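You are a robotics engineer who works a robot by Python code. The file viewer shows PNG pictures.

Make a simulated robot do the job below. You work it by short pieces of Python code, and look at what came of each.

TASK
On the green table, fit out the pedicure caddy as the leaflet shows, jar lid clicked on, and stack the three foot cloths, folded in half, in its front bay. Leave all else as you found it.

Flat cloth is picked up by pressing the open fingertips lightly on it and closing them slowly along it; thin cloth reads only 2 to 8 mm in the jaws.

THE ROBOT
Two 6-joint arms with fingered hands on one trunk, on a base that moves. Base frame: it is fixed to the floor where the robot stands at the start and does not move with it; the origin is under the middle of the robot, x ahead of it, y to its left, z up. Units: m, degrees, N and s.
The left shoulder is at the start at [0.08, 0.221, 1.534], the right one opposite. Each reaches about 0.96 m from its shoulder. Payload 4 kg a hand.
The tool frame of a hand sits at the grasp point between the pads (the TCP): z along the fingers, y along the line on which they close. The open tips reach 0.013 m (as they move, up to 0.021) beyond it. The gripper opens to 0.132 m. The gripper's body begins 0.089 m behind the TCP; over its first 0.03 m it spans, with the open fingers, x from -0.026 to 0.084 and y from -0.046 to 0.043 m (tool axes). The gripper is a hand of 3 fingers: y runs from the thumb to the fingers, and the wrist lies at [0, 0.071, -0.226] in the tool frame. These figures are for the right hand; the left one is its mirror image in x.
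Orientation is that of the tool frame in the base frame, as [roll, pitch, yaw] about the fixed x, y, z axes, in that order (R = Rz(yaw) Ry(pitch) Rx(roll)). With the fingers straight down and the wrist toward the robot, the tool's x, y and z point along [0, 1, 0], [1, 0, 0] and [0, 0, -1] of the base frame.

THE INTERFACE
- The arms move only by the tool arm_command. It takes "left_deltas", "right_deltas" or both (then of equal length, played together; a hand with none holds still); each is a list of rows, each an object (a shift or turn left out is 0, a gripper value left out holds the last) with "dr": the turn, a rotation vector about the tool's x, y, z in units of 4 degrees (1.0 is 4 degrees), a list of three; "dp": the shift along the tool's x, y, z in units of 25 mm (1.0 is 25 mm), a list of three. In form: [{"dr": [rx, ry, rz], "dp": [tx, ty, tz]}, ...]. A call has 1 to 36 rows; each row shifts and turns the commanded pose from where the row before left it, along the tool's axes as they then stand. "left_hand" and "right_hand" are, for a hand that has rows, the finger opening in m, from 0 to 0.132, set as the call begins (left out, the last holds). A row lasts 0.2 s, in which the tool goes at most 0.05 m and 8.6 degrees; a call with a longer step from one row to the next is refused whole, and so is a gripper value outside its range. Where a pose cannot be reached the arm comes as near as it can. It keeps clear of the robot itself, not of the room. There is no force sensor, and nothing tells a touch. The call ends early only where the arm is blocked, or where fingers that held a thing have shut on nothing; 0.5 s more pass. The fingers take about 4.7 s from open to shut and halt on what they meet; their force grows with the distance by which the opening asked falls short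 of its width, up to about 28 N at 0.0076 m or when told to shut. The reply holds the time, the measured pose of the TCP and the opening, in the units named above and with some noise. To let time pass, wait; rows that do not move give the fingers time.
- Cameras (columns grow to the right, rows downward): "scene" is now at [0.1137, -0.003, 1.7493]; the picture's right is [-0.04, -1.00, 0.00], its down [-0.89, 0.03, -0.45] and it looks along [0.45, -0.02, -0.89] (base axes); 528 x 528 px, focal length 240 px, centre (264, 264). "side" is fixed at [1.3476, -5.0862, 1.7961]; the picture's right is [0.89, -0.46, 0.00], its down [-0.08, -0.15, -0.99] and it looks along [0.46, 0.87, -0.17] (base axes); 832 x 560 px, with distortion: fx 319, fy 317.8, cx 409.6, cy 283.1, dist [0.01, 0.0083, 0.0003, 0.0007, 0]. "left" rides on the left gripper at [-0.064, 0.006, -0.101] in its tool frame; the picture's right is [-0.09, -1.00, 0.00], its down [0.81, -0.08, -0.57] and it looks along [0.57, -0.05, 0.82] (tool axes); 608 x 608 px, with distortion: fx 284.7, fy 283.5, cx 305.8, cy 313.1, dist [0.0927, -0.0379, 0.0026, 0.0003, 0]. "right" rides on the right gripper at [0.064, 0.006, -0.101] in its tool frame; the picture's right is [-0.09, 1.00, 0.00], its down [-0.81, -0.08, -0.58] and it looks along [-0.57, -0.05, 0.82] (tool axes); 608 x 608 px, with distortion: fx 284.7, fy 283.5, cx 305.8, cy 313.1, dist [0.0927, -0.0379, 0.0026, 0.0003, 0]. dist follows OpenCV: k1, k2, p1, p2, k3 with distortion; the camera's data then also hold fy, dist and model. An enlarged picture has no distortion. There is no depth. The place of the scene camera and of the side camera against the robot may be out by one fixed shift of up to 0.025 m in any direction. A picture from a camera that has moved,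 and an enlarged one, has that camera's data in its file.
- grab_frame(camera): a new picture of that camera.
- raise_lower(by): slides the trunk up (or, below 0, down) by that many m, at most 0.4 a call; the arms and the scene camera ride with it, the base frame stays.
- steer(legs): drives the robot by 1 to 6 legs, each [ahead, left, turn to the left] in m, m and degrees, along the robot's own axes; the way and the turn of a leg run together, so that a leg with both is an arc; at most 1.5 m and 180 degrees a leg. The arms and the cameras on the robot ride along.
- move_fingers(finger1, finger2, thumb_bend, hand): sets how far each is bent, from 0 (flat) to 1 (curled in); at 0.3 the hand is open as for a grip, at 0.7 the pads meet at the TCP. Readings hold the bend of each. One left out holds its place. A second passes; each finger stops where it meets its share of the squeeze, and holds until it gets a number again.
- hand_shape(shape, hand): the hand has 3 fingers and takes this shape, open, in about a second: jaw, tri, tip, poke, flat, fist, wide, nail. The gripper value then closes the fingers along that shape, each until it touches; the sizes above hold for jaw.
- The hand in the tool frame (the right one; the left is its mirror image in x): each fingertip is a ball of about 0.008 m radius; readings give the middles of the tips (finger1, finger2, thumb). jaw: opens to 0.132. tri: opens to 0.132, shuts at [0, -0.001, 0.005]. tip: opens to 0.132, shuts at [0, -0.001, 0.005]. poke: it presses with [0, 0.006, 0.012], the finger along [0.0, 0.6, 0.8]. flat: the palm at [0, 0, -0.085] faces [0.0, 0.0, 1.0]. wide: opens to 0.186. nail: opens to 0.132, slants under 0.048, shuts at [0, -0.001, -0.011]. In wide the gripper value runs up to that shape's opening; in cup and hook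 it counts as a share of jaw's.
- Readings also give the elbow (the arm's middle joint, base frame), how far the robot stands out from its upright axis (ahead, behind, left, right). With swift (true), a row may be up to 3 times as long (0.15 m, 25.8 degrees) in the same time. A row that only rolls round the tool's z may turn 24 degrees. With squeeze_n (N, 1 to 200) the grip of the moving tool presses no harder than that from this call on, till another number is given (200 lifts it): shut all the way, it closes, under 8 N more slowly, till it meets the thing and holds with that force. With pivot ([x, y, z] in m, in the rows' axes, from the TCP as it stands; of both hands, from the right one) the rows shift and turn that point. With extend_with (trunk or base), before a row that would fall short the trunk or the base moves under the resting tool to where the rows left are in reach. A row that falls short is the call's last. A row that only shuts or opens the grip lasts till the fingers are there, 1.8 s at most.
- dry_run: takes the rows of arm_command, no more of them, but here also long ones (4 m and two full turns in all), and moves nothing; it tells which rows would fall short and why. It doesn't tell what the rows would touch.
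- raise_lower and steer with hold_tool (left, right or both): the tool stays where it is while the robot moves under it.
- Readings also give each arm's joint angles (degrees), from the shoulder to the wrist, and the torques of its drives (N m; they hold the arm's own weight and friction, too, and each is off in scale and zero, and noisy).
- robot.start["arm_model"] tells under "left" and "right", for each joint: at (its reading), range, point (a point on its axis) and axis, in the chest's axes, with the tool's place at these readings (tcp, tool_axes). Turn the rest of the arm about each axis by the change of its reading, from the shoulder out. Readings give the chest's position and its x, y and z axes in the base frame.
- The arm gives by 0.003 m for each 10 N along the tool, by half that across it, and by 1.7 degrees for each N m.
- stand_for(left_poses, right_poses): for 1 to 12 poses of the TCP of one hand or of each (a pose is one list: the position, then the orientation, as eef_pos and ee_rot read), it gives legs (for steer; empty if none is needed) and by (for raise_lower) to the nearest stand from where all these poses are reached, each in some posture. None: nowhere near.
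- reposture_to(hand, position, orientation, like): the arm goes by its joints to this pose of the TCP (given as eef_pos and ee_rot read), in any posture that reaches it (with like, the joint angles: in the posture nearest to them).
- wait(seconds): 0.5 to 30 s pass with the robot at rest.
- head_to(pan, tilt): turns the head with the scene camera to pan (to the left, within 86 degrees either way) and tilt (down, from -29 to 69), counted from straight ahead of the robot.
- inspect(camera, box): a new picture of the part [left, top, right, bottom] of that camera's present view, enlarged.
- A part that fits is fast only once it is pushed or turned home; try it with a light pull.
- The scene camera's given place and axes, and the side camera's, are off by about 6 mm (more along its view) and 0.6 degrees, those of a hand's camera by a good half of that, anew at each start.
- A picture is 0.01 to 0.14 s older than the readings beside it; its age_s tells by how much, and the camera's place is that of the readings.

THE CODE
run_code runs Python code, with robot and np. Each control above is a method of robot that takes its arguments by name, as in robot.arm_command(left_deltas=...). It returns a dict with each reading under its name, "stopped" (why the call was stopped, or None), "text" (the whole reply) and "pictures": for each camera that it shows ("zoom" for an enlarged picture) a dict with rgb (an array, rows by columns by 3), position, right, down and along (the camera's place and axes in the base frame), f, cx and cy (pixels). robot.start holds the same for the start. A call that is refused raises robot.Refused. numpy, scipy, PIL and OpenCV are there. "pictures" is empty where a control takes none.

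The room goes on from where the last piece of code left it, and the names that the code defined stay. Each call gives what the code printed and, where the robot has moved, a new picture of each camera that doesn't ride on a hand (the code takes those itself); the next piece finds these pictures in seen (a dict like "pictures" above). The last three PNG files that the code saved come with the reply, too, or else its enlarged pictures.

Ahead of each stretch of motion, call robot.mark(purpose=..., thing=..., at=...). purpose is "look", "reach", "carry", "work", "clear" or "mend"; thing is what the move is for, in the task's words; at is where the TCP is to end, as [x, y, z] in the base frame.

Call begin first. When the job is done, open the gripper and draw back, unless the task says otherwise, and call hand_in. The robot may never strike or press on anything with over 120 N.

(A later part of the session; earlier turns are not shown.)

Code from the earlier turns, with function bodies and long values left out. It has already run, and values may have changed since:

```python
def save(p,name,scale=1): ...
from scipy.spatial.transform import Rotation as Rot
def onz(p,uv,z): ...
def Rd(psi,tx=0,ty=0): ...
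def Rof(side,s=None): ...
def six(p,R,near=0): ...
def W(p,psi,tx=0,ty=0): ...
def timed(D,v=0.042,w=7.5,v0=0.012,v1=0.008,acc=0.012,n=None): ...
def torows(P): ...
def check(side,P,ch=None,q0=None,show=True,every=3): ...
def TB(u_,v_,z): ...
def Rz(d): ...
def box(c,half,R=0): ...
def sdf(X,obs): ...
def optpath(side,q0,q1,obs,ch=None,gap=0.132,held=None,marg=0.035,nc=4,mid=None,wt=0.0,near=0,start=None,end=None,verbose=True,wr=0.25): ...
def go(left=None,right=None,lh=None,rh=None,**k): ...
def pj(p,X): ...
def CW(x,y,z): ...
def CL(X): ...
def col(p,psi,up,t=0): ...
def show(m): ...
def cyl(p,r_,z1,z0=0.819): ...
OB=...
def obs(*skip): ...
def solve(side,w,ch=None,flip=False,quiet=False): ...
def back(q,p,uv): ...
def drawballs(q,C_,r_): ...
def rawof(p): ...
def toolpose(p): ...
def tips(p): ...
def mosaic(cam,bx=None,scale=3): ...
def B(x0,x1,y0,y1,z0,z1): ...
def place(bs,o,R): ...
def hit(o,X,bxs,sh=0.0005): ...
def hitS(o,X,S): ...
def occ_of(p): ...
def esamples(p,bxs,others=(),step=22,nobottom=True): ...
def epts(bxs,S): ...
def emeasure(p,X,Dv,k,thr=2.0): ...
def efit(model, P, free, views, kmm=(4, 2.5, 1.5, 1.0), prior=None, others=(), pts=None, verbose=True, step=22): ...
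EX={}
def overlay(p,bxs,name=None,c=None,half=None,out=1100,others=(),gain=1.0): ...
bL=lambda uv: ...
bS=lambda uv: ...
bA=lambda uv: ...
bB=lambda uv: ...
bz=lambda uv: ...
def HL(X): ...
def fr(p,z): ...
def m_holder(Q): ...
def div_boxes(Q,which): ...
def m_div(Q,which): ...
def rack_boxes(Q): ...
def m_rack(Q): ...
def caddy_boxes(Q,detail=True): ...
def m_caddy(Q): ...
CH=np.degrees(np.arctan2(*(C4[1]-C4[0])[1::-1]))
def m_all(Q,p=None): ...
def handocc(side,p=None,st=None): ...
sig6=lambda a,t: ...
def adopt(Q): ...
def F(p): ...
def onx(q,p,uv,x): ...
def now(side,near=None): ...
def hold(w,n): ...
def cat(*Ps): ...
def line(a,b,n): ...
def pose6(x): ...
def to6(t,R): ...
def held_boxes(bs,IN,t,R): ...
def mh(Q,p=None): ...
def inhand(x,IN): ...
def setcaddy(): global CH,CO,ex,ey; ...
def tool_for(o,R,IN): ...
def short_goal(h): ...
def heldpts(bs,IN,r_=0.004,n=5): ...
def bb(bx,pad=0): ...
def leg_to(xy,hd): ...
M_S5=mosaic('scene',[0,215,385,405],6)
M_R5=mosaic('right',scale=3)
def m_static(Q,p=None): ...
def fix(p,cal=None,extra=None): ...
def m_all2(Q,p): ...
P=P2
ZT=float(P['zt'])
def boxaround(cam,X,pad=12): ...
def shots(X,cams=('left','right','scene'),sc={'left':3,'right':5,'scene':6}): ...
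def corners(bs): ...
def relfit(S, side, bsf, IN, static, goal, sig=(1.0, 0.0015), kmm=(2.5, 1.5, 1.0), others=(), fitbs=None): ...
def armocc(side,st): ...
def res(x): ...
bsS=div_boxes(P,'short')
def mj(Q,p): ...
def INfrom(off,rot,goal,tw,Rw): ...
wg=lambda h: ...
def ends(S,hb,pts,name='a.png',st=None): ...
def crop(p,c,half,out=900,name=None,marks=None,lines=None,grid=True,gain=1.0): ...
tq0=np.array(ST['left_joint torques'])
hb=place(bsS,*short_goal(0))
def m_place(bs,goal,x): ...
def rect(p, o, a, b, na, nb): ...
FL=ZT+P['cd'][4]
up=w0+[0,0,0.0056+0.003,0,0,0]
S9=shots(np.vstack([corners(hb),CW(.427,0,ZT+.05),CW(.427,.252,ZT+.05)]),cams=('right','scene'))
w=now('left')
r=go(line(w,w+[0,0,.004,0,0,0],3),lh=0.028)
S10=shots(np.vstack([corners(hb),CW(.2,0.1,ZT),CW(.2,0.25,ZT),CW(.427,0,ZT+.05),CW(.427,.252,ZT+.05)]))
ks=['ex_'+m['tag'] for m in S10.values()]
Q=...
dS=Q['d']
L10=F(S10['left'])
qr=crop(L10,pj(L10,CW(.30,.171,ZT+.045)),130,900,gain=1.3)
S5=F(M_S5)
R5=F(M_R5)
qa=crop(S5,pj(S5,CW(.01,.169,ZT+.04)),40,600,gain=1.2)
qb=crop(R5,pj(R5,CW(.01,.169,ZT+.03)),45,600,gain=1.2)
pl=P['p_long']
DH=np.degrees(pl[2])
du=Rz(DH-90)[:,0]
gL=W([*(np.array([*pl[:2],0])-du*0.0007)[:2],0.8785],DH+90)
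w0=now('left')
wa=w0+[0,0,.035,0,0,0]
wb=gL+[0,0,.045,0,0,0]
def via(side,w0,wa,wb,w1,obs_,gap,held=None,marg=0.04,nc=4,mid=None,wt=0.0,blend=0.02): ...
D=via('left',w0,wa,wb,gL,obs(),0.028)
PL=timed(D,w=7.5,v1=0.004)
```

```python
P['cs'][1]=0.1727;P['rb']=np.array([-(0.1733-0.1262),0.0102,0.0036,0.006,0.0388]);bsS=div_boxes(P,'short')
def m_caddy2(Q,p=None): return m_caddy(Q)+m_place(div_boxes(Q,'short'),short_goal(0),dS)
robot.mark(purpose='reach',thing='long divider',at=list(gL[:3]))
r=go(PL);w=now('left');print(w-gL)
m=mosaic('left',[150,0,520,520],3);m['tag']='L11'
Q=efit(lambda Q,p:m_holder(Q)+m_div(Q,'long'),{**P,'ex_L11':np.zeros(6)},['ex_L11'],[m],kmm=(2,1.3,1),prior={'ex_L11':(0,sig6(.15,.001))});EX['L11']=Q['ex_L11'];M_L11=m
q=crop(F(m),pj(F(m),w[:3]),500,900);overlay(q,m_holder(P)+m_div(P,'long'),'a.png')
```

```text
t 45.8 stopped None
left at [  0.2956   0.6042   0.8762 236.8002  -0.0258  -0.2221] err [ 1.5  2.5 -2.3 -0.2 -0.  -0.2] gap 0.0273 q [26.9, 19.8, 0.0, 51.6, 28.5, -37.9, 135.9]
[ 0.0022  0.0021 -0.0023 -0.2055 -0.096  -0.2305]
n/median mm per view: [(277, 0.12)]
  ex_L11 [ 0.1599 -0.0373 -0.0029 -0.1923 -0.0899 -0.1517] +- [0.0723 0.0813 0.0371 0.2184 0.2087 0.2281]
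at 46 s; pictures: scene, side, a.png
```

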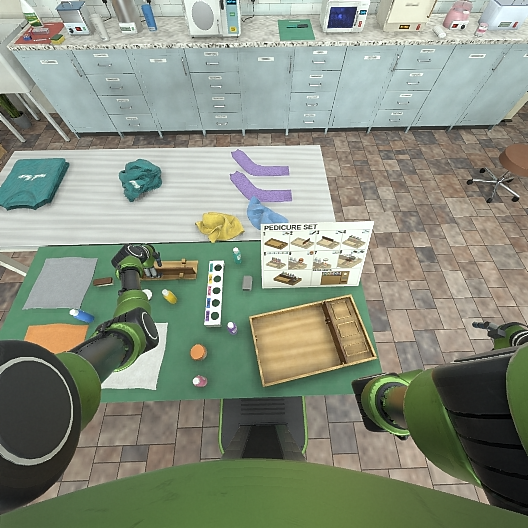

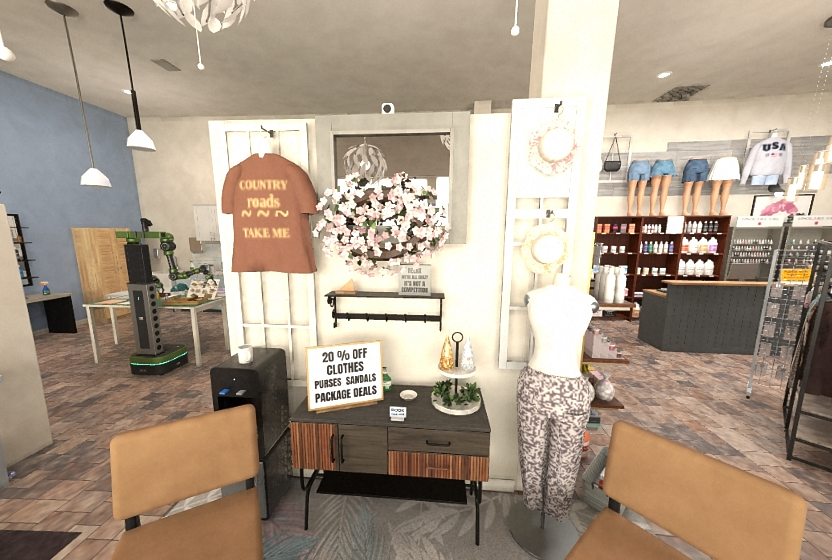

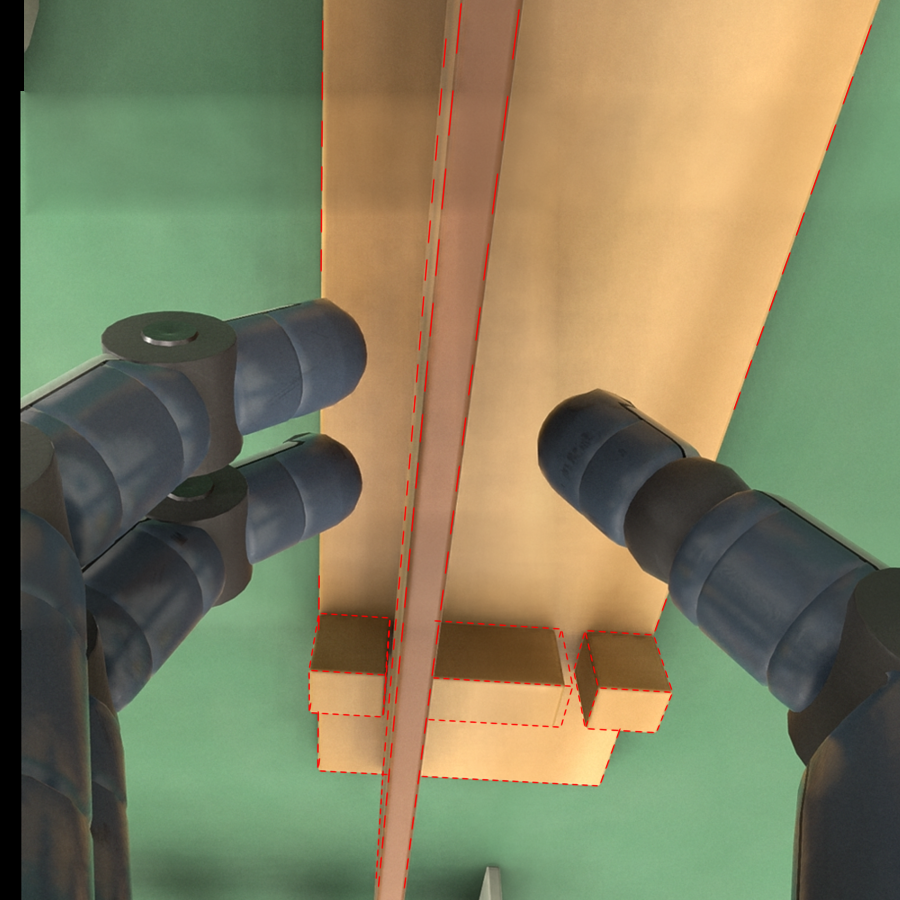

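```python
r=go(cat(line(w,gL,2),hold(gL,4)),lh=0.0);print(r['left_fingertips']);w=now('left');print(w-gL)
bsL=div_boxes(P,'long')
o,R=fr(P['p_long'],ZT+P['hd'][2]);tg,Rg=w[:3],Rd(*w[3:])
INl0=(Rg.T@(o-tg),Rg.T@R);INl=inhand(np.array([np.radians(5.5),0,0,0,0,-.001]),INl0)
XL=(0.0078+0.3074+0.0008-0.00275)/2;print(XL)
def long_goal(h): return CW(XL,0.1729,FL+h),Rz(CH)
hov=six(*tool_for(*long_goal(0.056),INl),67);print(hov,w)
hpL=heldpts(bsL,INl,n=9)
wa=w+[0,0,.035,0,0,0];wb=hov+[0,0,.015,0,0,0]
OBl=obs('long','holder')+[box([*P['p_long'][:2],ZT+.013]+du*0.022,[.15,.045,.013],DH)]
D=via('left',w,wa,wb,hov,OBl,0.005,held=hpL,marg=0.035,nc=5,mid=[solve('left',W(TB(.36,.72,1.0),170)),solve('left',W(TB(.25,.45,1.0),110,0,0))])
PL=timed(D,w=7.5,v0=0.006,v1=0.004);check('left',PL,every=2)
Xd=heldpts(bsL,INl,n=40)[:,:3]
print(np.array([sdf(Xd@Rd(*w_[3:]).T+w_[:3],OBl).min() for w_ in PL]).round(3))
print(robot.dry_run(left_deltas=torows(PL))['text'])
```

```text
t 47.8 stopped None
left at [  0.2933   0.6014   0.8778 236.8002  -0.0258  -0.2221] err [-0.8 -0.3 -0.7 -0.2 -0.  -0.2] gap 0.0024 q [27.1, 19.1, 0.0, 53.1, 28.1, -38.7, 136.2]
[[-0.0117, 0.0069, 0.0053], [0.0119, 0.0079, 0.005], [0.0002, -0.0082, 0.0031]]
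[-0.0002 -0.0008 -0.0007 -0.1922 -0.1806 -0.2151]
0.15662500000000001
[ 0.6207  0.0818  0.9346 67.8431  5.2299 -1.8281] [  0.2939   0.6009   0.8778 236.7648  -0.1806  -0.2151]
q [ 17.  -6. 105.  40. -92. 101.] margin [ 90.  60.  42. 124.  23.  71.]
q [ -32.   -7.  106.   41. -100.   92.] margin [ 75.  59.  41. 123.  15.  80.]
q [ 27.  17.  62.  24. -45. 141.] margin [ 80.  83.  46. 140.  70.  31.]
q [ -49.   10.   79.   31. -106.   65.] margin [ 58.  76.  68. 133.   9. 107.]
clear [0.013 0.033 0.039 0.042 0.041 0.043 0.038 0.039 0.042 0.041 0.034 0.038 0.043 0.047 0.042 0.029] max tilt 16 len 0.64
0 [  0.294   0.601   0.878 236.765  -0.181  -0.215] [ 27.  20.  51.  28. -38. 136.] elbow [0.22 0.23 1.25] 
2 [  0.296   0.599   0.913 235.823  -0.427  -0.125] [ 27.  17.  62.  25. -46. 141.] elbow [0.22 0.22 1.24] 
4 [  0.326   0.57    0.939 222.575  -3.594   1.497] [ 24.  15.  70.  27. -58. 134.] elbow [0.22 0.2  1.24] 
6 [  0.356   0.529   0.951 208.158  -6.402   3.623] [ 20.  13.  75.  29. -69. 127.] elbow [0.23 0.19 1.23] 
8 [  0.386   0.483   0.958 193.62   -8.65    5.682] [ 15.  11.  78.  31. -79. 121.] elbow [0.23 0.18 1.23] 
10 [  0.415   0.433   0.969 178.962 -10.287   7.608] [ 10.   9.  82.  34. -88. 116.] elbow [0.24 0.16 1.22] 
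12 [  0.441   0.382   0.983 164.176 -11.048   9.586] [  4.   8.  87.  36. -96. 112.] elbow [0.24 0.15 1.22] 
14 [  0.464   0.332   0.995 149.277 -10.676  11.416] [  -3.    6.   90.   38. -103.  107.] elbow [0.25 0.13 1.22] 
16 [  0.486   0.284   0.998 134.334  -9.194  12.448] [ -10.    5.   91.   40. -108.  102.] elbow [0.25 0.12 1.22] 
18 [  0.512   0.236   0.995 119.492  -6.81   12.1  ] [ -18.    5.   91.   41. -111.   96.] elbow [0.25 0.11 1.22] 
20 [  0.541   0.193   0.988 104.981  -3.649   9.955] [ -27.    5.   89.   40. -111.   89.] elbow [0.26 0.11 1.22] 
22 [ 0.575  0.154  0.982 91.004 -0.049  5.929] [ -35.    7.   87.   38. -111.   80.] elbow [0.28 0.1  1.22] 
24 [ 0.605  0.116  0.971 78.266  3.017  1.432] [ -43.    9.   84.   35. -109.   72.] elbow [0.29 0.09 1.22] 
26 [ 0.619  0.088  0.954 69.812  4.824 -1.277] [ -48.   10.   80.   31. -106.   66.] elbow [0.3  0.08 1.22] 
28 [ 0.621  0.082  0.935 67.843  5.23  -1.828] [ -49.   10.   76.   30. -103.   63.] elbow [0.3  0.08 1.23] 
left rows 28 worst margin(deg,row,joint) (np.float64(3.8), 20, 4) err 0.0000 max dq 6.6 min elbow z 1.22
[-0.008 -0.006  0.017  0.03   0.039  0.04   0.046  0.045  0.045  0.045  0.047  0.04   0.04   0.042  0.046  0.045  0.042  0.038  0.039  0.042  0.045
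  0.048  0.048  0.047  0.041  0.025  0.014  0.002  0.001]
every row is in reach
left fingertips at the last pose, as now bent (base frame): [[0.637, 0.087, 0.928], [0.614, 0.096, 0.928], [0.619, 0.077, 0.929]]
at 48 s; pictures: scene, side
```

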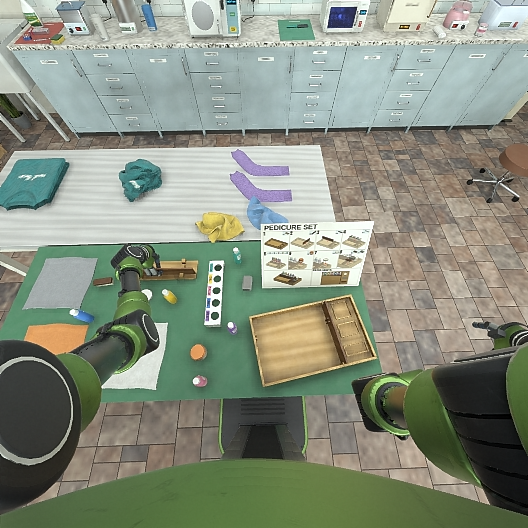

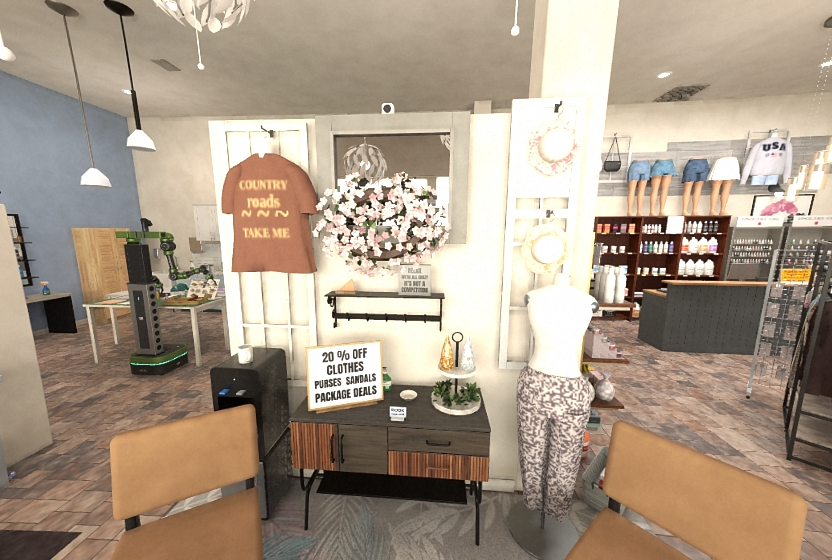

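```python
hov=six(*tool_for(*long_goal(0.071),INl),67)
wa=w+[0,0,.042,0,0,0];wb=hov+[0,0,.008,0,0,0]
D=via('left',w,wa,wb,hov,OBl,0.005,held=hpL,marg=0.038,nc=5,mid=[solve('left',W(TB(.36,.72,1.0),170)),solve('left',W(TB(.25,.45,1.0),110,0,0))])
PL=timed(D,w=7.5,v0=0.006,v1=0.004);check('left',PL,show=False)
cl=np.array([sdf(Xd@Rd(*w_[3:]).T+w_[:3],OBl).min() for w_ in PL]);print(cl.round(3))
d=robot.dry_run(left_deltas=torows(PL))['text'];print(d)
assert 'every row' in d and cl[3:].min()>0.007
robot.mark(purpose='carry',thing='long divider',at=[*hov[:2],0.879])
r=go(PL);print(r['left_fingertips'])
w=now('left');hb=held_boxes(bsL,INl,w[:3],Rd(*w[3:]))
S12=shots(np.vstack([corners(hb),CW(0,0.08,ZT),CW(0,0.252,ZT),CW(.38,.08,ZT+.05),CW(.38,.252,ZT+.05)]))
for c,n_ in zip(S12,'abc'):overlay(F(S12[c]),hb+m_caddy2(P),n_+'.png',c=hb[0][0]-[0,0,.03],half={'left':750,'right':450,'scene':290}[c],out=1100)
```

```text
q [ 17.  -6. 105.  40. -92. 101.] margin [ 90.  60.  42. 124.  23.  71.]
q [ -32.   -7.  106.   41. -100.   92.] margin [ 75.  59.  41. 123.  15.  80.]
q [ 27.  17.  63.  24. -46. 142.] margin [ 80.  83.  50. 140.  69.  30.]
q [ -49.   10.   80.   31. -107.   65.] margin [ 58.  76.  67. 133.   8. 107.]
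clear [0.02  0.04  0.042 0.049 0.048 0.049 0.038 0.039 0.043 0.044 0.037 0.044 0.051 0.05  0.044 0.035] max tilt 18 len 0.64
left rows 28 worst margin(deg,row,joint) (np.float64(3.0), 20, 4) err 0.0000 max dq 6.9 min elbow z 1.22
[-0.008 -0.006  0.017  0.036  0.042  0.043  0.05   0.053  0.052  0.052  0.053  0.042  0.044  0.043  0.045  0.047  0.045  0.042  0.043  0.048  0.052
  0.054  0.052  0.048  0.048  0.034  0.024  0.016  0.009]
every row is in reach
left fingertips at the last pose, as now bent (base frame): [[0.637, 0.087, 0.943], [0.615, 0.096, 0.943], [0.62, 0.077, 0.943]]
t 54.6 stopped None
left at [ 0.6224  0.0834  0.9474 67.976   5.2863 -1.5982] err [ 1.7  1.6 -2.2  0.1  0.1  0.2] gap 0.0024 q [-49.4, 9.9, 0.0, 79.0, 30.6, -105.3, 64.8]
[[-0.0117, 0.0069, 0.0053], [0.0119, 0.0079, 0.005], [0.0002, -0.0082, 0.0031]]
at 55 s; pictures: scene, side, a.png, b.png, c.png
```

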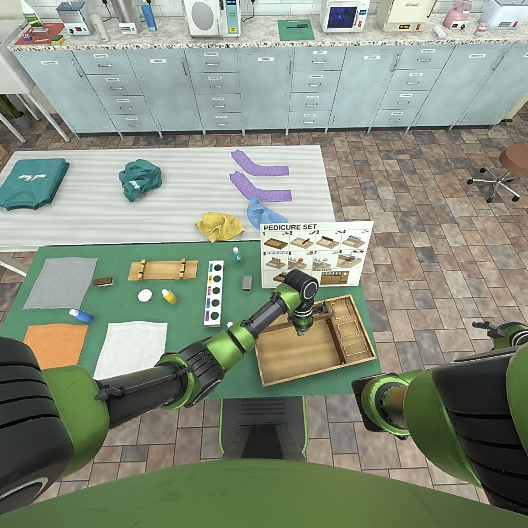

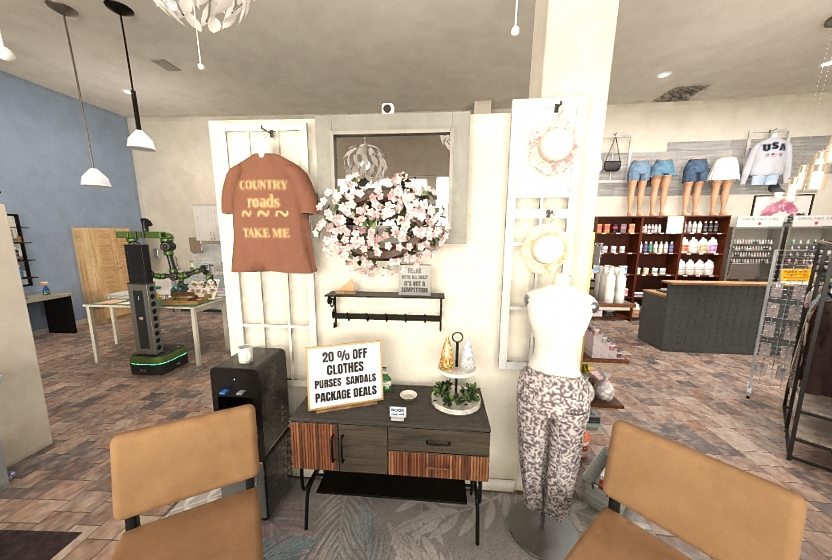

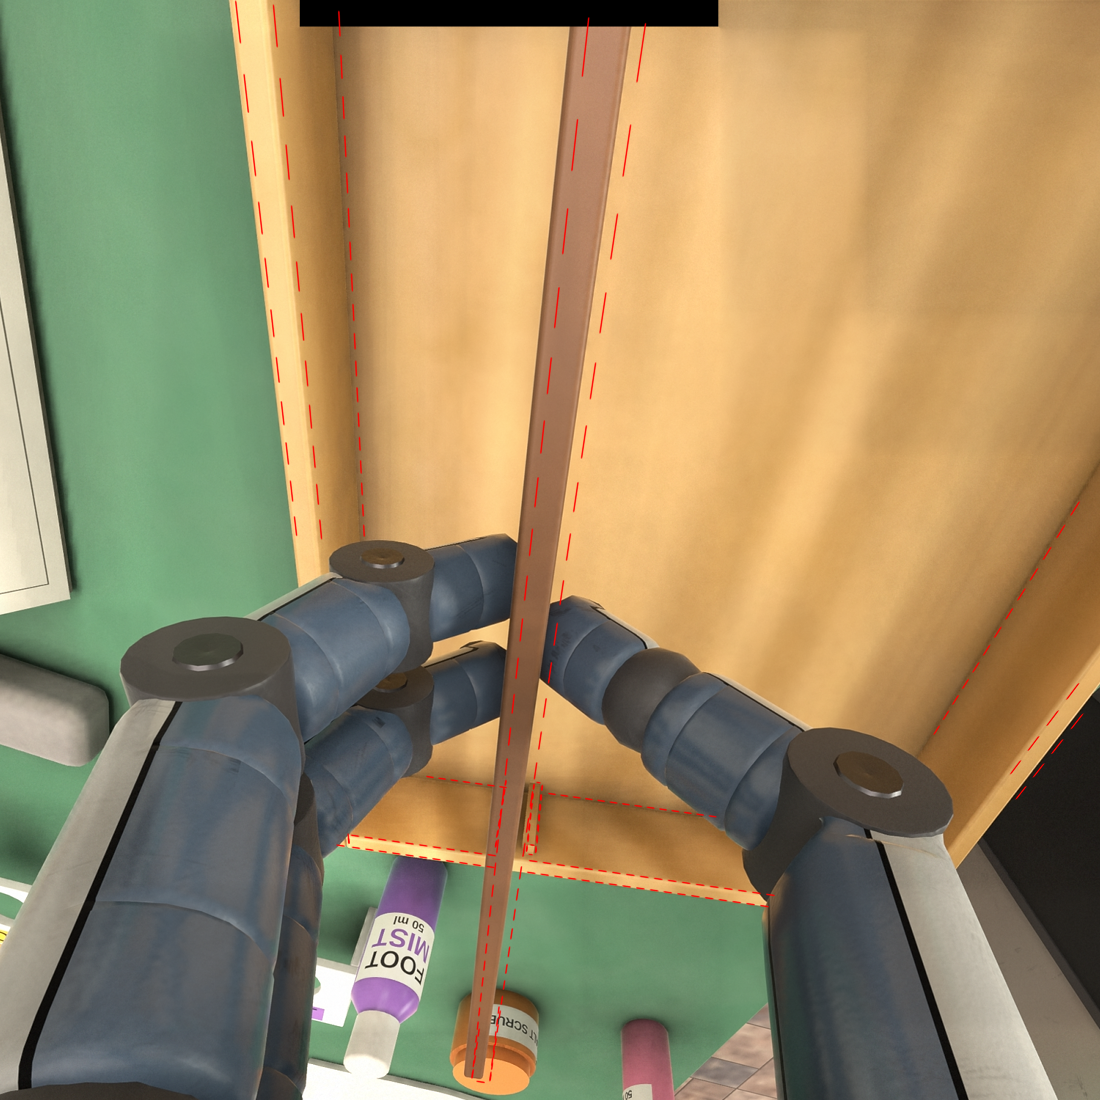

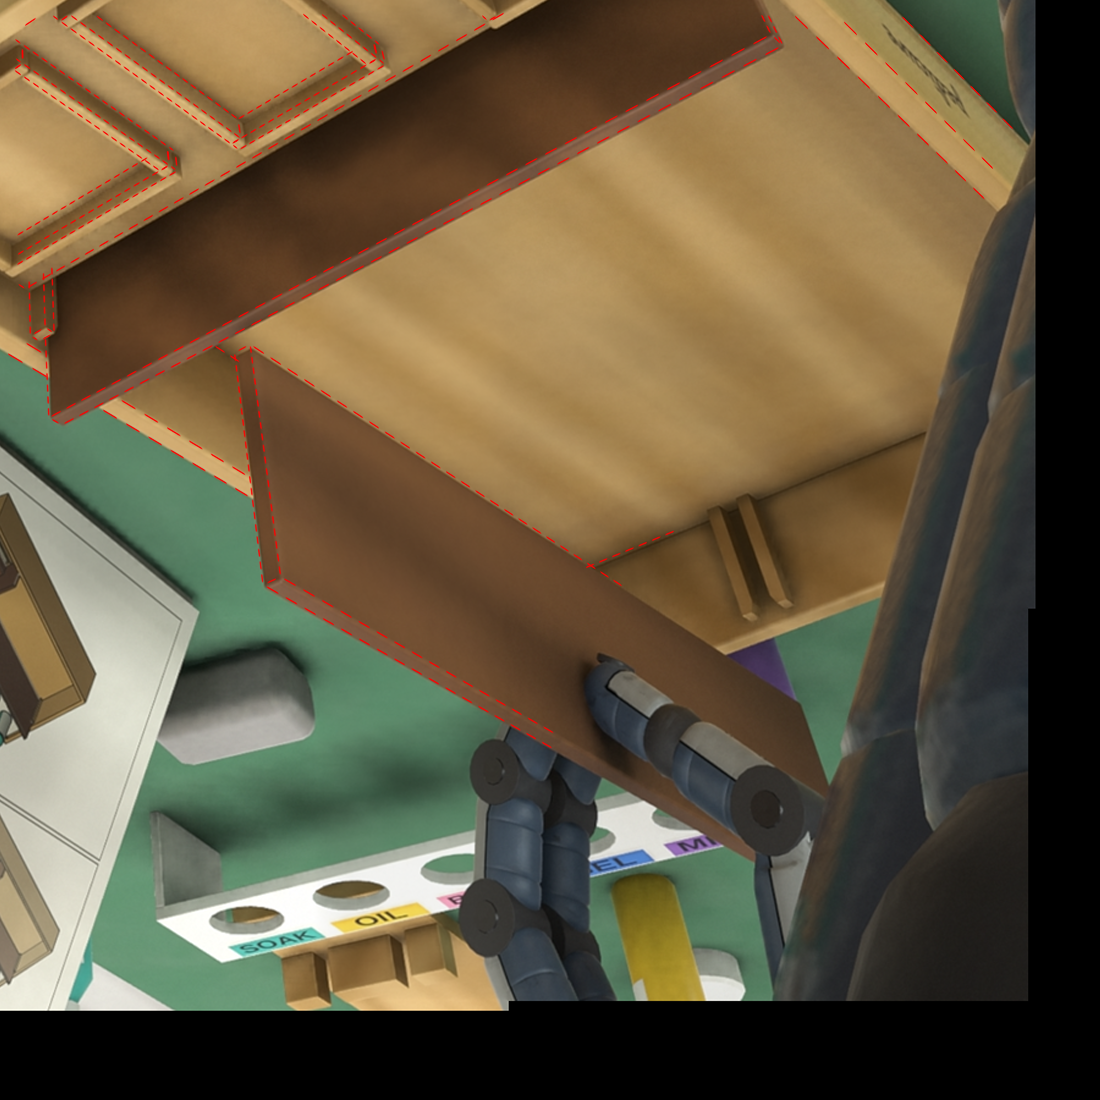

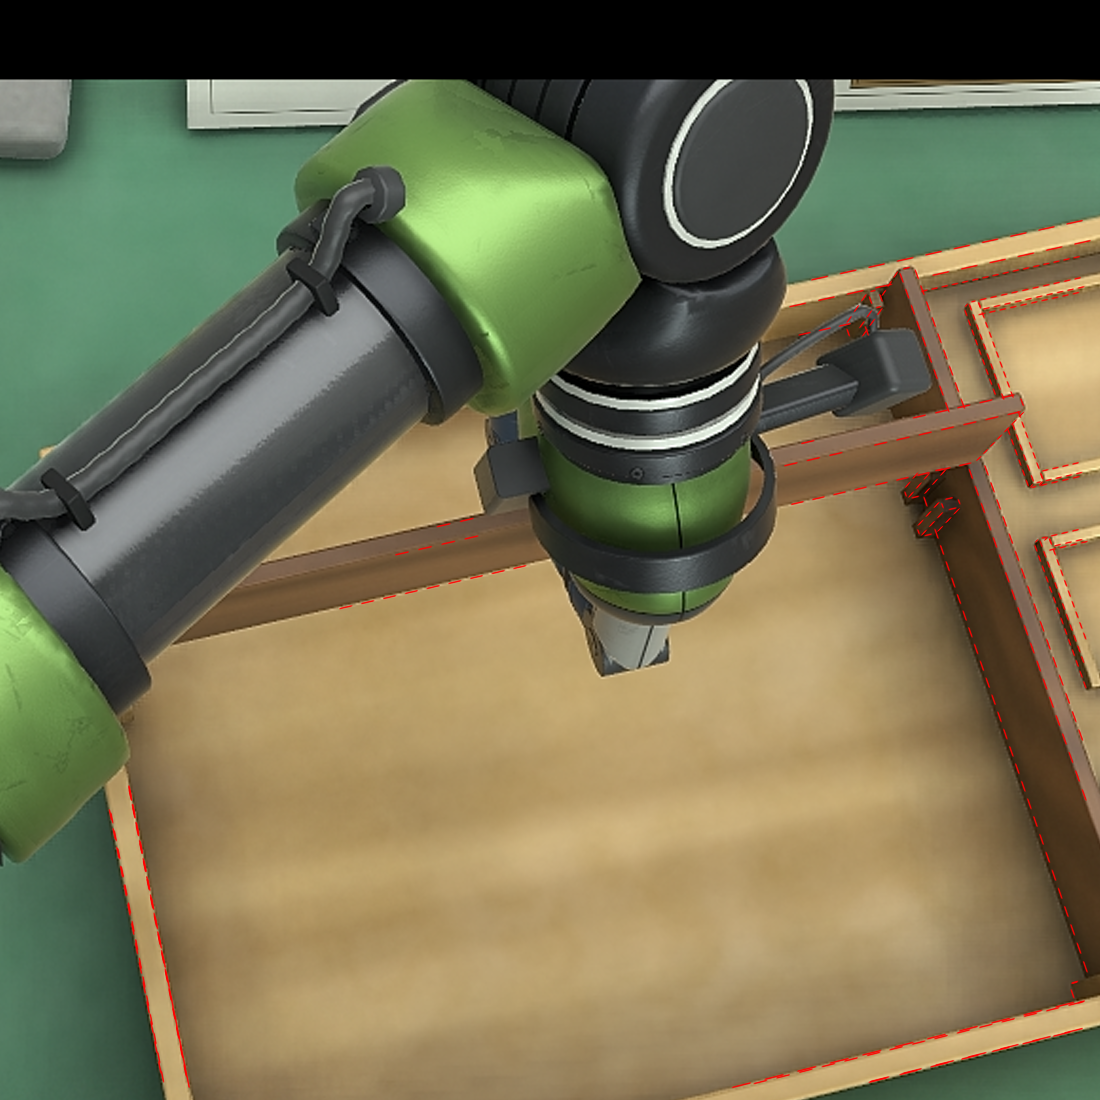

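```python
def handocc(side,p=None,st=None):
    if p is not None: t,R=toolpose(p);tp=np.array(p['tips'])
    else: t=np.array(st[side+'_eef_pos']);R=Rof(side,st);tp=np.array(st[side+'_fingertips'])
    S=[]
    for k,a in enumerate(tp):
        sg=-1 if k==2 else 1;g=abs(a[1]);f=(g-0.009)/0.066
        j1=a+[0,sg*(0.017-0.014*f),-0.017-0.007*f];j2=np.array([a[0],sg*(0.04+0.026*f),-0.048-0.006*f]);j3=np.array([a[0],sg*0.03,-0.089])
        for u_,v_,r0,r1 in((a,j1,.009,.0105),(j1,j2,.0105,.012),(j2,j3,.012,.013)):
            for s in np.linspace(0,1,7):S.append([*(u_+(v_-u_)*s),r0+(r1-r0)*s])
    S.append([0,0,-0.118,0.030 if p is not None else 0.043]);S=np.array(S);S[:,:3]=S[:,:3]@R.T+t;return S
LASTEX={'left':EX['L10'],'right':EX['R10'],'scene':EX['S10']}
def jointfit(S,side,bsfun,IN,static,goal,extra={},kmm=(2.5,1.5,1,.8),sig=(1.5,.002)):
    tw,Rw=toolpose(S[side]);ks={c:'ex_'+m['tag'] for c,m in S.items()}
    ini={k:LASTEX[c].copy() for c,k in ks.items()}
    # the held thing rides with its camera's correction
    def pose(Q):
        e=Q[ks[side]];Re=Rot.from_rotvec(e[:3]).as_matrix();cp_=fix(S[side])['position'];t2=cp_+e[3:]+Re@(tw-cp_);R2=Re@Rw;I=inhand(Q['ih'],IN);return t2+R2@I[0],R2@I[1]
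    Q=efit(lambda Q,p:static(Q,p)+place(bsfun(Q),*pose(Q)),{**P,'ih':np.zeros(6),**ini},['ih']+list(ks.values())+list(extra),list(S.values()),kmm=kmm,prior={'ih':(0,sig6(*sig)),**{k:(0,sig6(.2,.0015)) for k in ks.values()},**{k:(P[k],s) for k,s in extra.items()}})
    for c,k in ks.items():EX[k[3:]]=Q[k];LASTEX[c]=Q[k]
    for k in extra:P[k]=Q[k]
    o,R=pose(Q);print('offset in goal axes mm',((o-goal[0])@goal[1]*1e3).round(1),'rot',Rot.from_matrix(goal[1].T@R).as_rotvec(degrees=True).round(2))
    return (Rw.T@(o-tw),Rw.T@R),place(bsfun(Q),o,R)
INl1=inhand(np.array([0,0,0,0,.0013,-.001]),INl)
INe,hb=jointfit(S12,'left',lambda Q:div_boxes(Q,'long'),INl1,m_caddy2,long_goal(.071),extra={'Ll':0.002})
print([CL(x).round(4) for x in corners(hb)[::2]])
ims=[]
for c,X,h in(('right',CW(.305,.173,FL+.07),70),('right',CW(.008,.173,FL+.06),70),('scene',CW(.305,.173,FL+.07),60),('left',CW(.008,.173,FL+.07),170)):
    p=F(S12[c]);q=crop(p,pj(p,X),h,550);q['st']={};q.pop('tips',None);ims.append(overlay(q,hb+m_caddy2(P)))
save(np.vstack([np.hstack(ims[:2]),np.hstack(ims[2:])]),'a.png')
```

```text
n/median mm per view: [(258, 0.12), (426, 0.21), (346, 0.17)]
  ih [ 0.0086 -0.0004  0.0038  0.0002  0.0002  0.0007] +- [0.002  0.0035 0.0008 0.001  0.0001 0.0003]
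  ex_L11 [-0.0711  0.0781 -0.0272 -0.1101 -0.4585 -0.393 ] +- [0.0813 0.1002 0.0602 0.6144 0.4364 0.244 ]
  ex_R11 [ 0.0617 -0.0754 -0.1346 -1.2891 -0.7559 -0.5497] +- [0.0497 0.0406 0.0372 0.3709 0.3546 0.4561]
  ex_S11 [-0.0207  0.0245  0.0171  0.4731  0.3199  0.0363] +- [0.072  0.0646 0.0398 1.0592 1.21   0.5774]
  Ll 0.2946 +- 0.0018
offset in goal axes mm [ 1.3  2.3 -2.1] rot [-0.66  0.3  -0.02]
[array([0.0106, 0.1725, 0.9001]), array([0.0106, 0.178 , 0.9001]), array([0.3052, 0.1724, 0.8986]), array([0.3052, 0.1779, 0.8985])]
at 55 s; pictures: a.png
```

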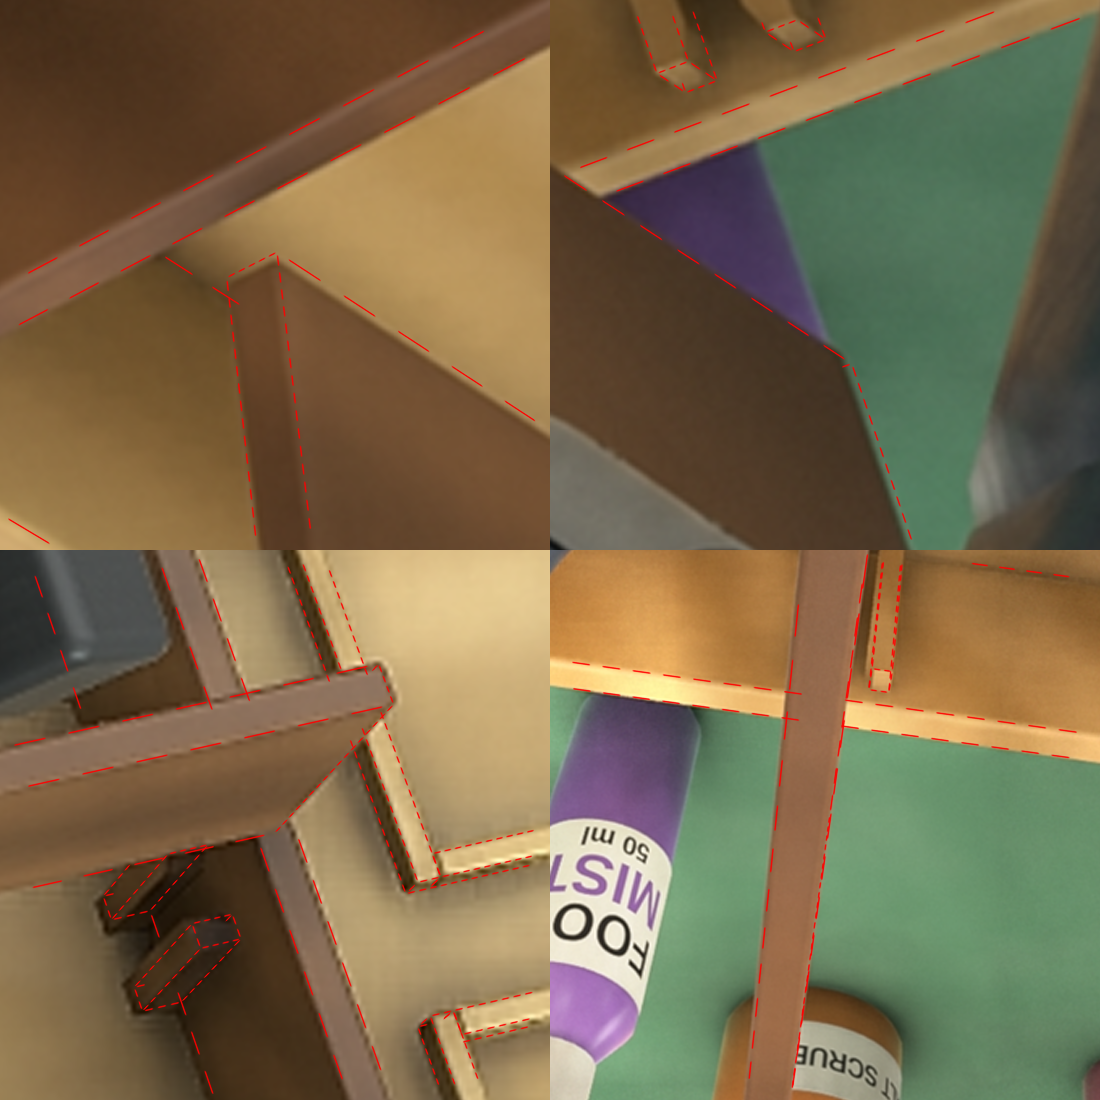

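```python
XL=0.1560
wg=lambda h:six(*tool_for(*long_goal(h),INe),67)
w0=now('left');PL=cat(line(w0,wg(.067),2),line(wg(.067),wg(.031),7))
r=go(PL);w=now('left');print(w-wg(.031),r['left_fingertips'])
hb=held_boxes(bsL,INe,w[:3],Rd(*w[3:]))
S13=shots(np.vstack([corners(hb),CW(0,0.12,ZT),CW(.38,.12,ZT+.05),CW(.38,.252,ZT+.05)]))
INe2,hb=jointfit(S13,'left',lambda Q:div_boxes(Q,'long'),INe,m_caddy2,long_goal(.031),kmm=(2,1.2,.8))
ims=[]
for c,X,h in(('right',CW(.305,.173,FL+.06),70),('right',CW(.008,.173,FL+.04),70),('scene',CW(.305,.173,FL+.04),50),('left',CW(.008,.173,FL+.04),130)):
    p=F(S13[c]);q=crop(p,pj(p,X),h,550);q['st']={};q.pop('tips',None);ims.append(overlay(q,hb+m_caddy2(P)))
save(np.vstack([np.hstack(ims[:2]),np.hstack(ims[2:])]),'a.png')
```

```text
t 56.9 stopped None
left at [ 0.6191  0.0819  0.9098 68.0946  5.7897 -2.2201] err [-0.9  0.7  0.3  0.   0.  -0.2] gap 0.0021 q [-49.7, 10.0, 0.0, 72.5, 29.5, -99.1, 61.7]
[-0.0004  0.0002  0.0003  0.0637  0.0211 -0.086 ] [[-0.013, 0.0078, 0.0036], [0.0119, 0.0079, 0.005], [0.0001, -0.0092, 0.0028]]
n/median mm per view: [(241, 0.11), (319, 0.23), (279, 0.2)]
  ih [ 0.0082  0.0008  0.0035 -0.0003  0.     -0.0004] +- [0.0023 0.0064 0.0011 0.0008 0.0001 0.0005]
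  ex_L12 [-0.0631  0.0893 -0.0231 -0.071  -0.2736 -0.4864] +- [0.0867 0.1047 0.0589 0.5992 0.4513 0.27  ]
  ex_R12 [-0.0229  0.1034 -0.1572 -0.7593 -0.6709 -0.3346] +- [0.0612 0.0592 0.0553 0.56   0.4338 0.5918]
  ex_S12 [-0.0079 -0.0004 -0.0421  0.0181  0.5901 -0.191 ] +- [0.0768 0.0716 0.0573 1.186  1.3152 0.659 ]
offset in goal axes mm [-0.2 -0.8  0.3] rot [-0.51  0.05 -0.15]
at 57 s; pictures: scene, side, a.png
```

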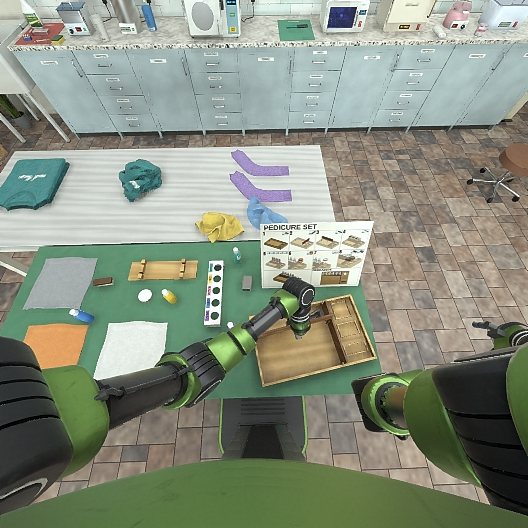

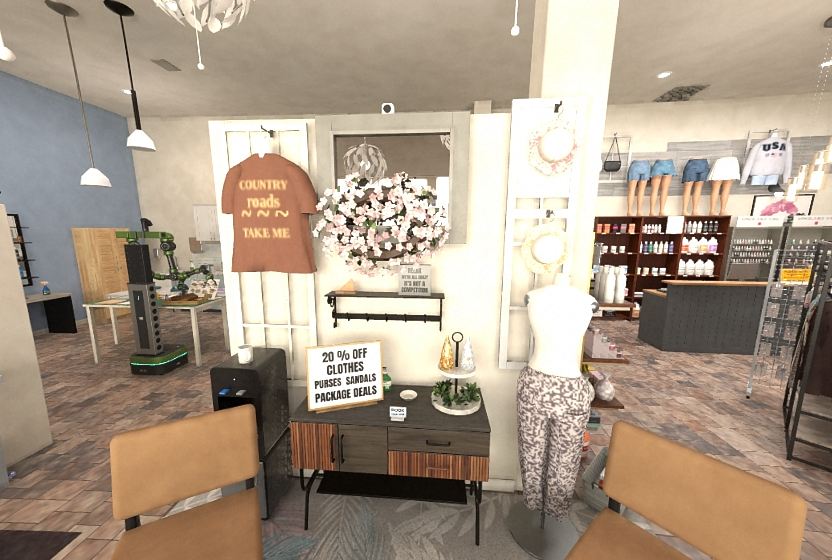

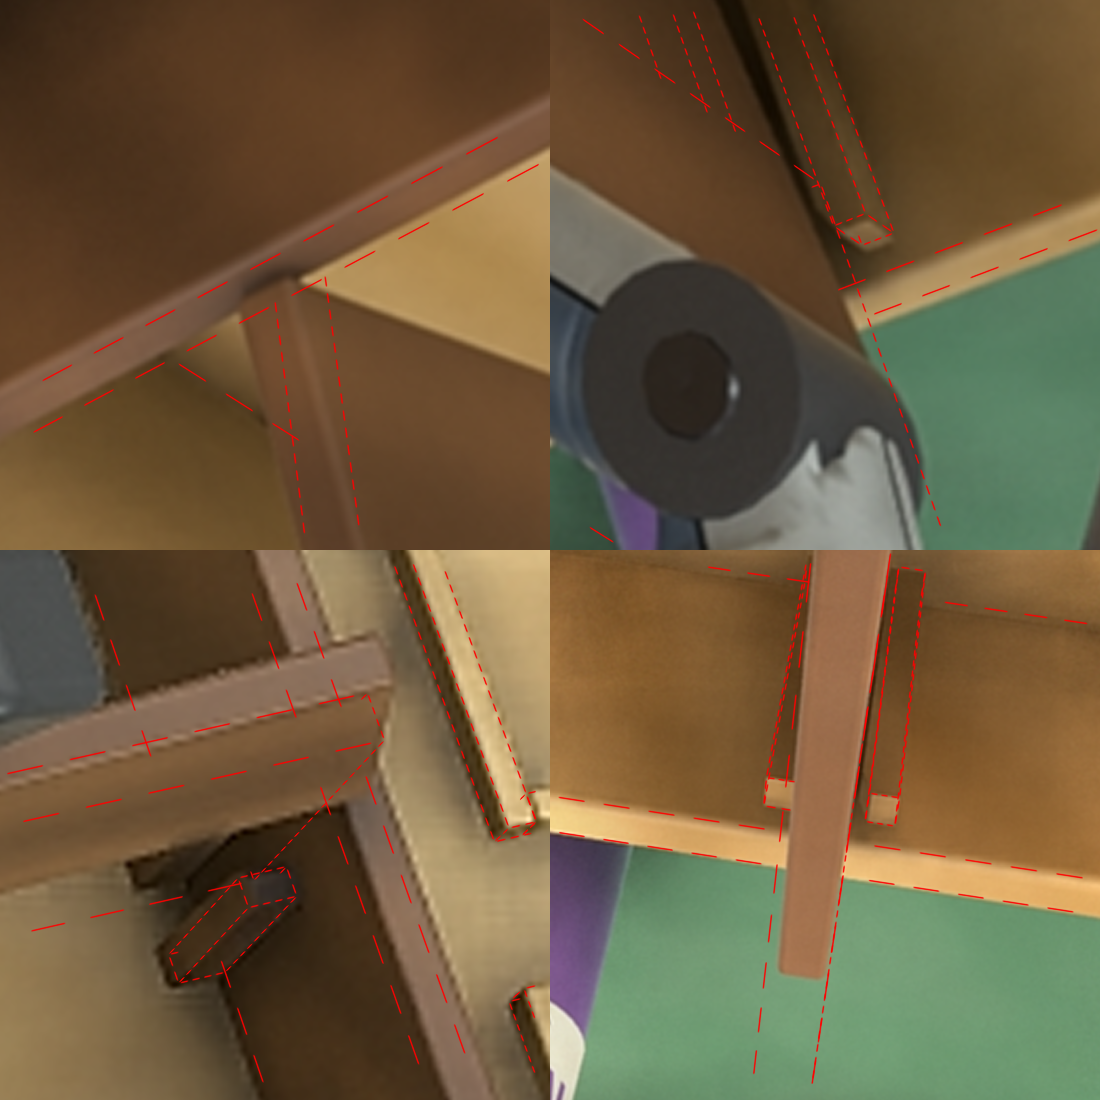

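```python
print(INe[1].round(2))
best=None
for a in(-12,12):
    I=inhand(np.array([0,np.radians(a),0,0,0,0]),INe);hb=held_boxes(bsL,I,w[:3],Rd(*w[3:]));c=[CL(x).round(4) for x in corners(hb)[::2]];print(a,c[0],c[2])
    if c[0][2]<c[2][2]:best=I
INt,hb=jointfit(S13,'left',lambda Q:div_boxes(Q,'long'),best,m_caddy2,long_goal(.031),kmm=(4,3,2,1.2,.8),sig=(3,.003))
print([CL(x).round(4) for x in corners(hb)])
ims=[]
for c,X,h in(('right',CW(.305,.173,FL+.075),110),('right',CW(.008,.173,FL+.03),90),('scene',CW(.305,.173,FL+.07),50),('left',CW(.008,.173,FL+.04),130)):
    p=F(S13[c]);q=crop(p,pj(p,X),h,550);q['st']={};q.pop('tips',None);ims.append(overlay(q,hb+m_caddy2(P)))
save(np.vstack([np.hstack(ims[:2]),np.hstack(ims[2:])]),'a.png')
for h in(.066,.05,.03,0):
    w_=six(*tool_for(*long_goal(h),INt),67);print(h,w_,end=' ');solve('left',w_)
```

```text
[[-1.   -0.    0.  ]
 [-0.    0.99  0.11]
 [-0.    0.11 -0.99]]
-12 [0.0206 0.1732 0.8321] [0.3087 0.167  0.8934]
12 [0.0024 0.1666 0.8929] [0.2908 0.1735 0.8324]
n/median mm per view: [(263, 0.14), (357, 0.27), (288, 0.21)]
  ih [ 0.0122  0.0021 -0.018   0.0004  0.0002 -0.0006] +- [0.0021 0.0029 0.001  0.0007 0.0001 0.0003]
  ex_L12 [ 0.0157  0.0328 -0.0608 -0.1436 -0.7283 -0.2798] +- [0.0843 0.1045 0.0542 0.6182 0.4264 0.256 ]
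  ex_R12 [-0.0949  0.1145 -0.0367  0.8821 -1.4989  1.7576] +- [0.0581 0.0687 0.0492 0.5482 0.459  0.636 ]
  ex_S12 [-0.0394 -0.0106  0.0011 -0.1848  0.8223 -0.1591] +- [0.0757 0.0704 0.0543 1.1654 1.2869 0.6539]
offset in goal axes mm [ 8.4 -0.9  1.7] rot [ -0.52 -11.97  -0.18]
[array([0.0203, 0.1695, 0.8326]), array([0.0074, 0.1701, 0.8933]), array([0.0203, 0.175 , 0.8326]), array([0.0074, 0.1756, 0.8933]), array([0.3084, 0.1689, 0.8937]), array([0.2956, 0.1695, 0.9544]), array([0.3084, 0.1744, 0.8937]), array([0.2956, 0.175 , 0.9544])]
0.066 [ 0.6212  0.0812  0.9439 67.6839 10.7599  8.7146] q [ -52.   17.   68.   26. -109.   71.] margin [ 55.  83.  58. 138.   6. 101.]
0.05 [ 0.6212  0.0812  0.9279 67.6839 10.7599  8.7146] q [ -52.   18.   64.   26. -106.   70.] margin [ 55.  84.  51. 138.   9. 102.]
0.03 [ 0.6212  0.0812  0.9079 67.6839 10.7599  8.7146] q [ -52.   19.   59.   25. -102.   68.] margin [ 55.  85.  41. 139.  13. 104.]
0 [ 0.6212  0.0812  0.8779 67.6839 10.7599  8.7146] q [-52.  21.  49.  25. -96.  65.] margin [ 55.  87.  26. 139.  19. 107.]
at 57 s; pictures: a.png
```

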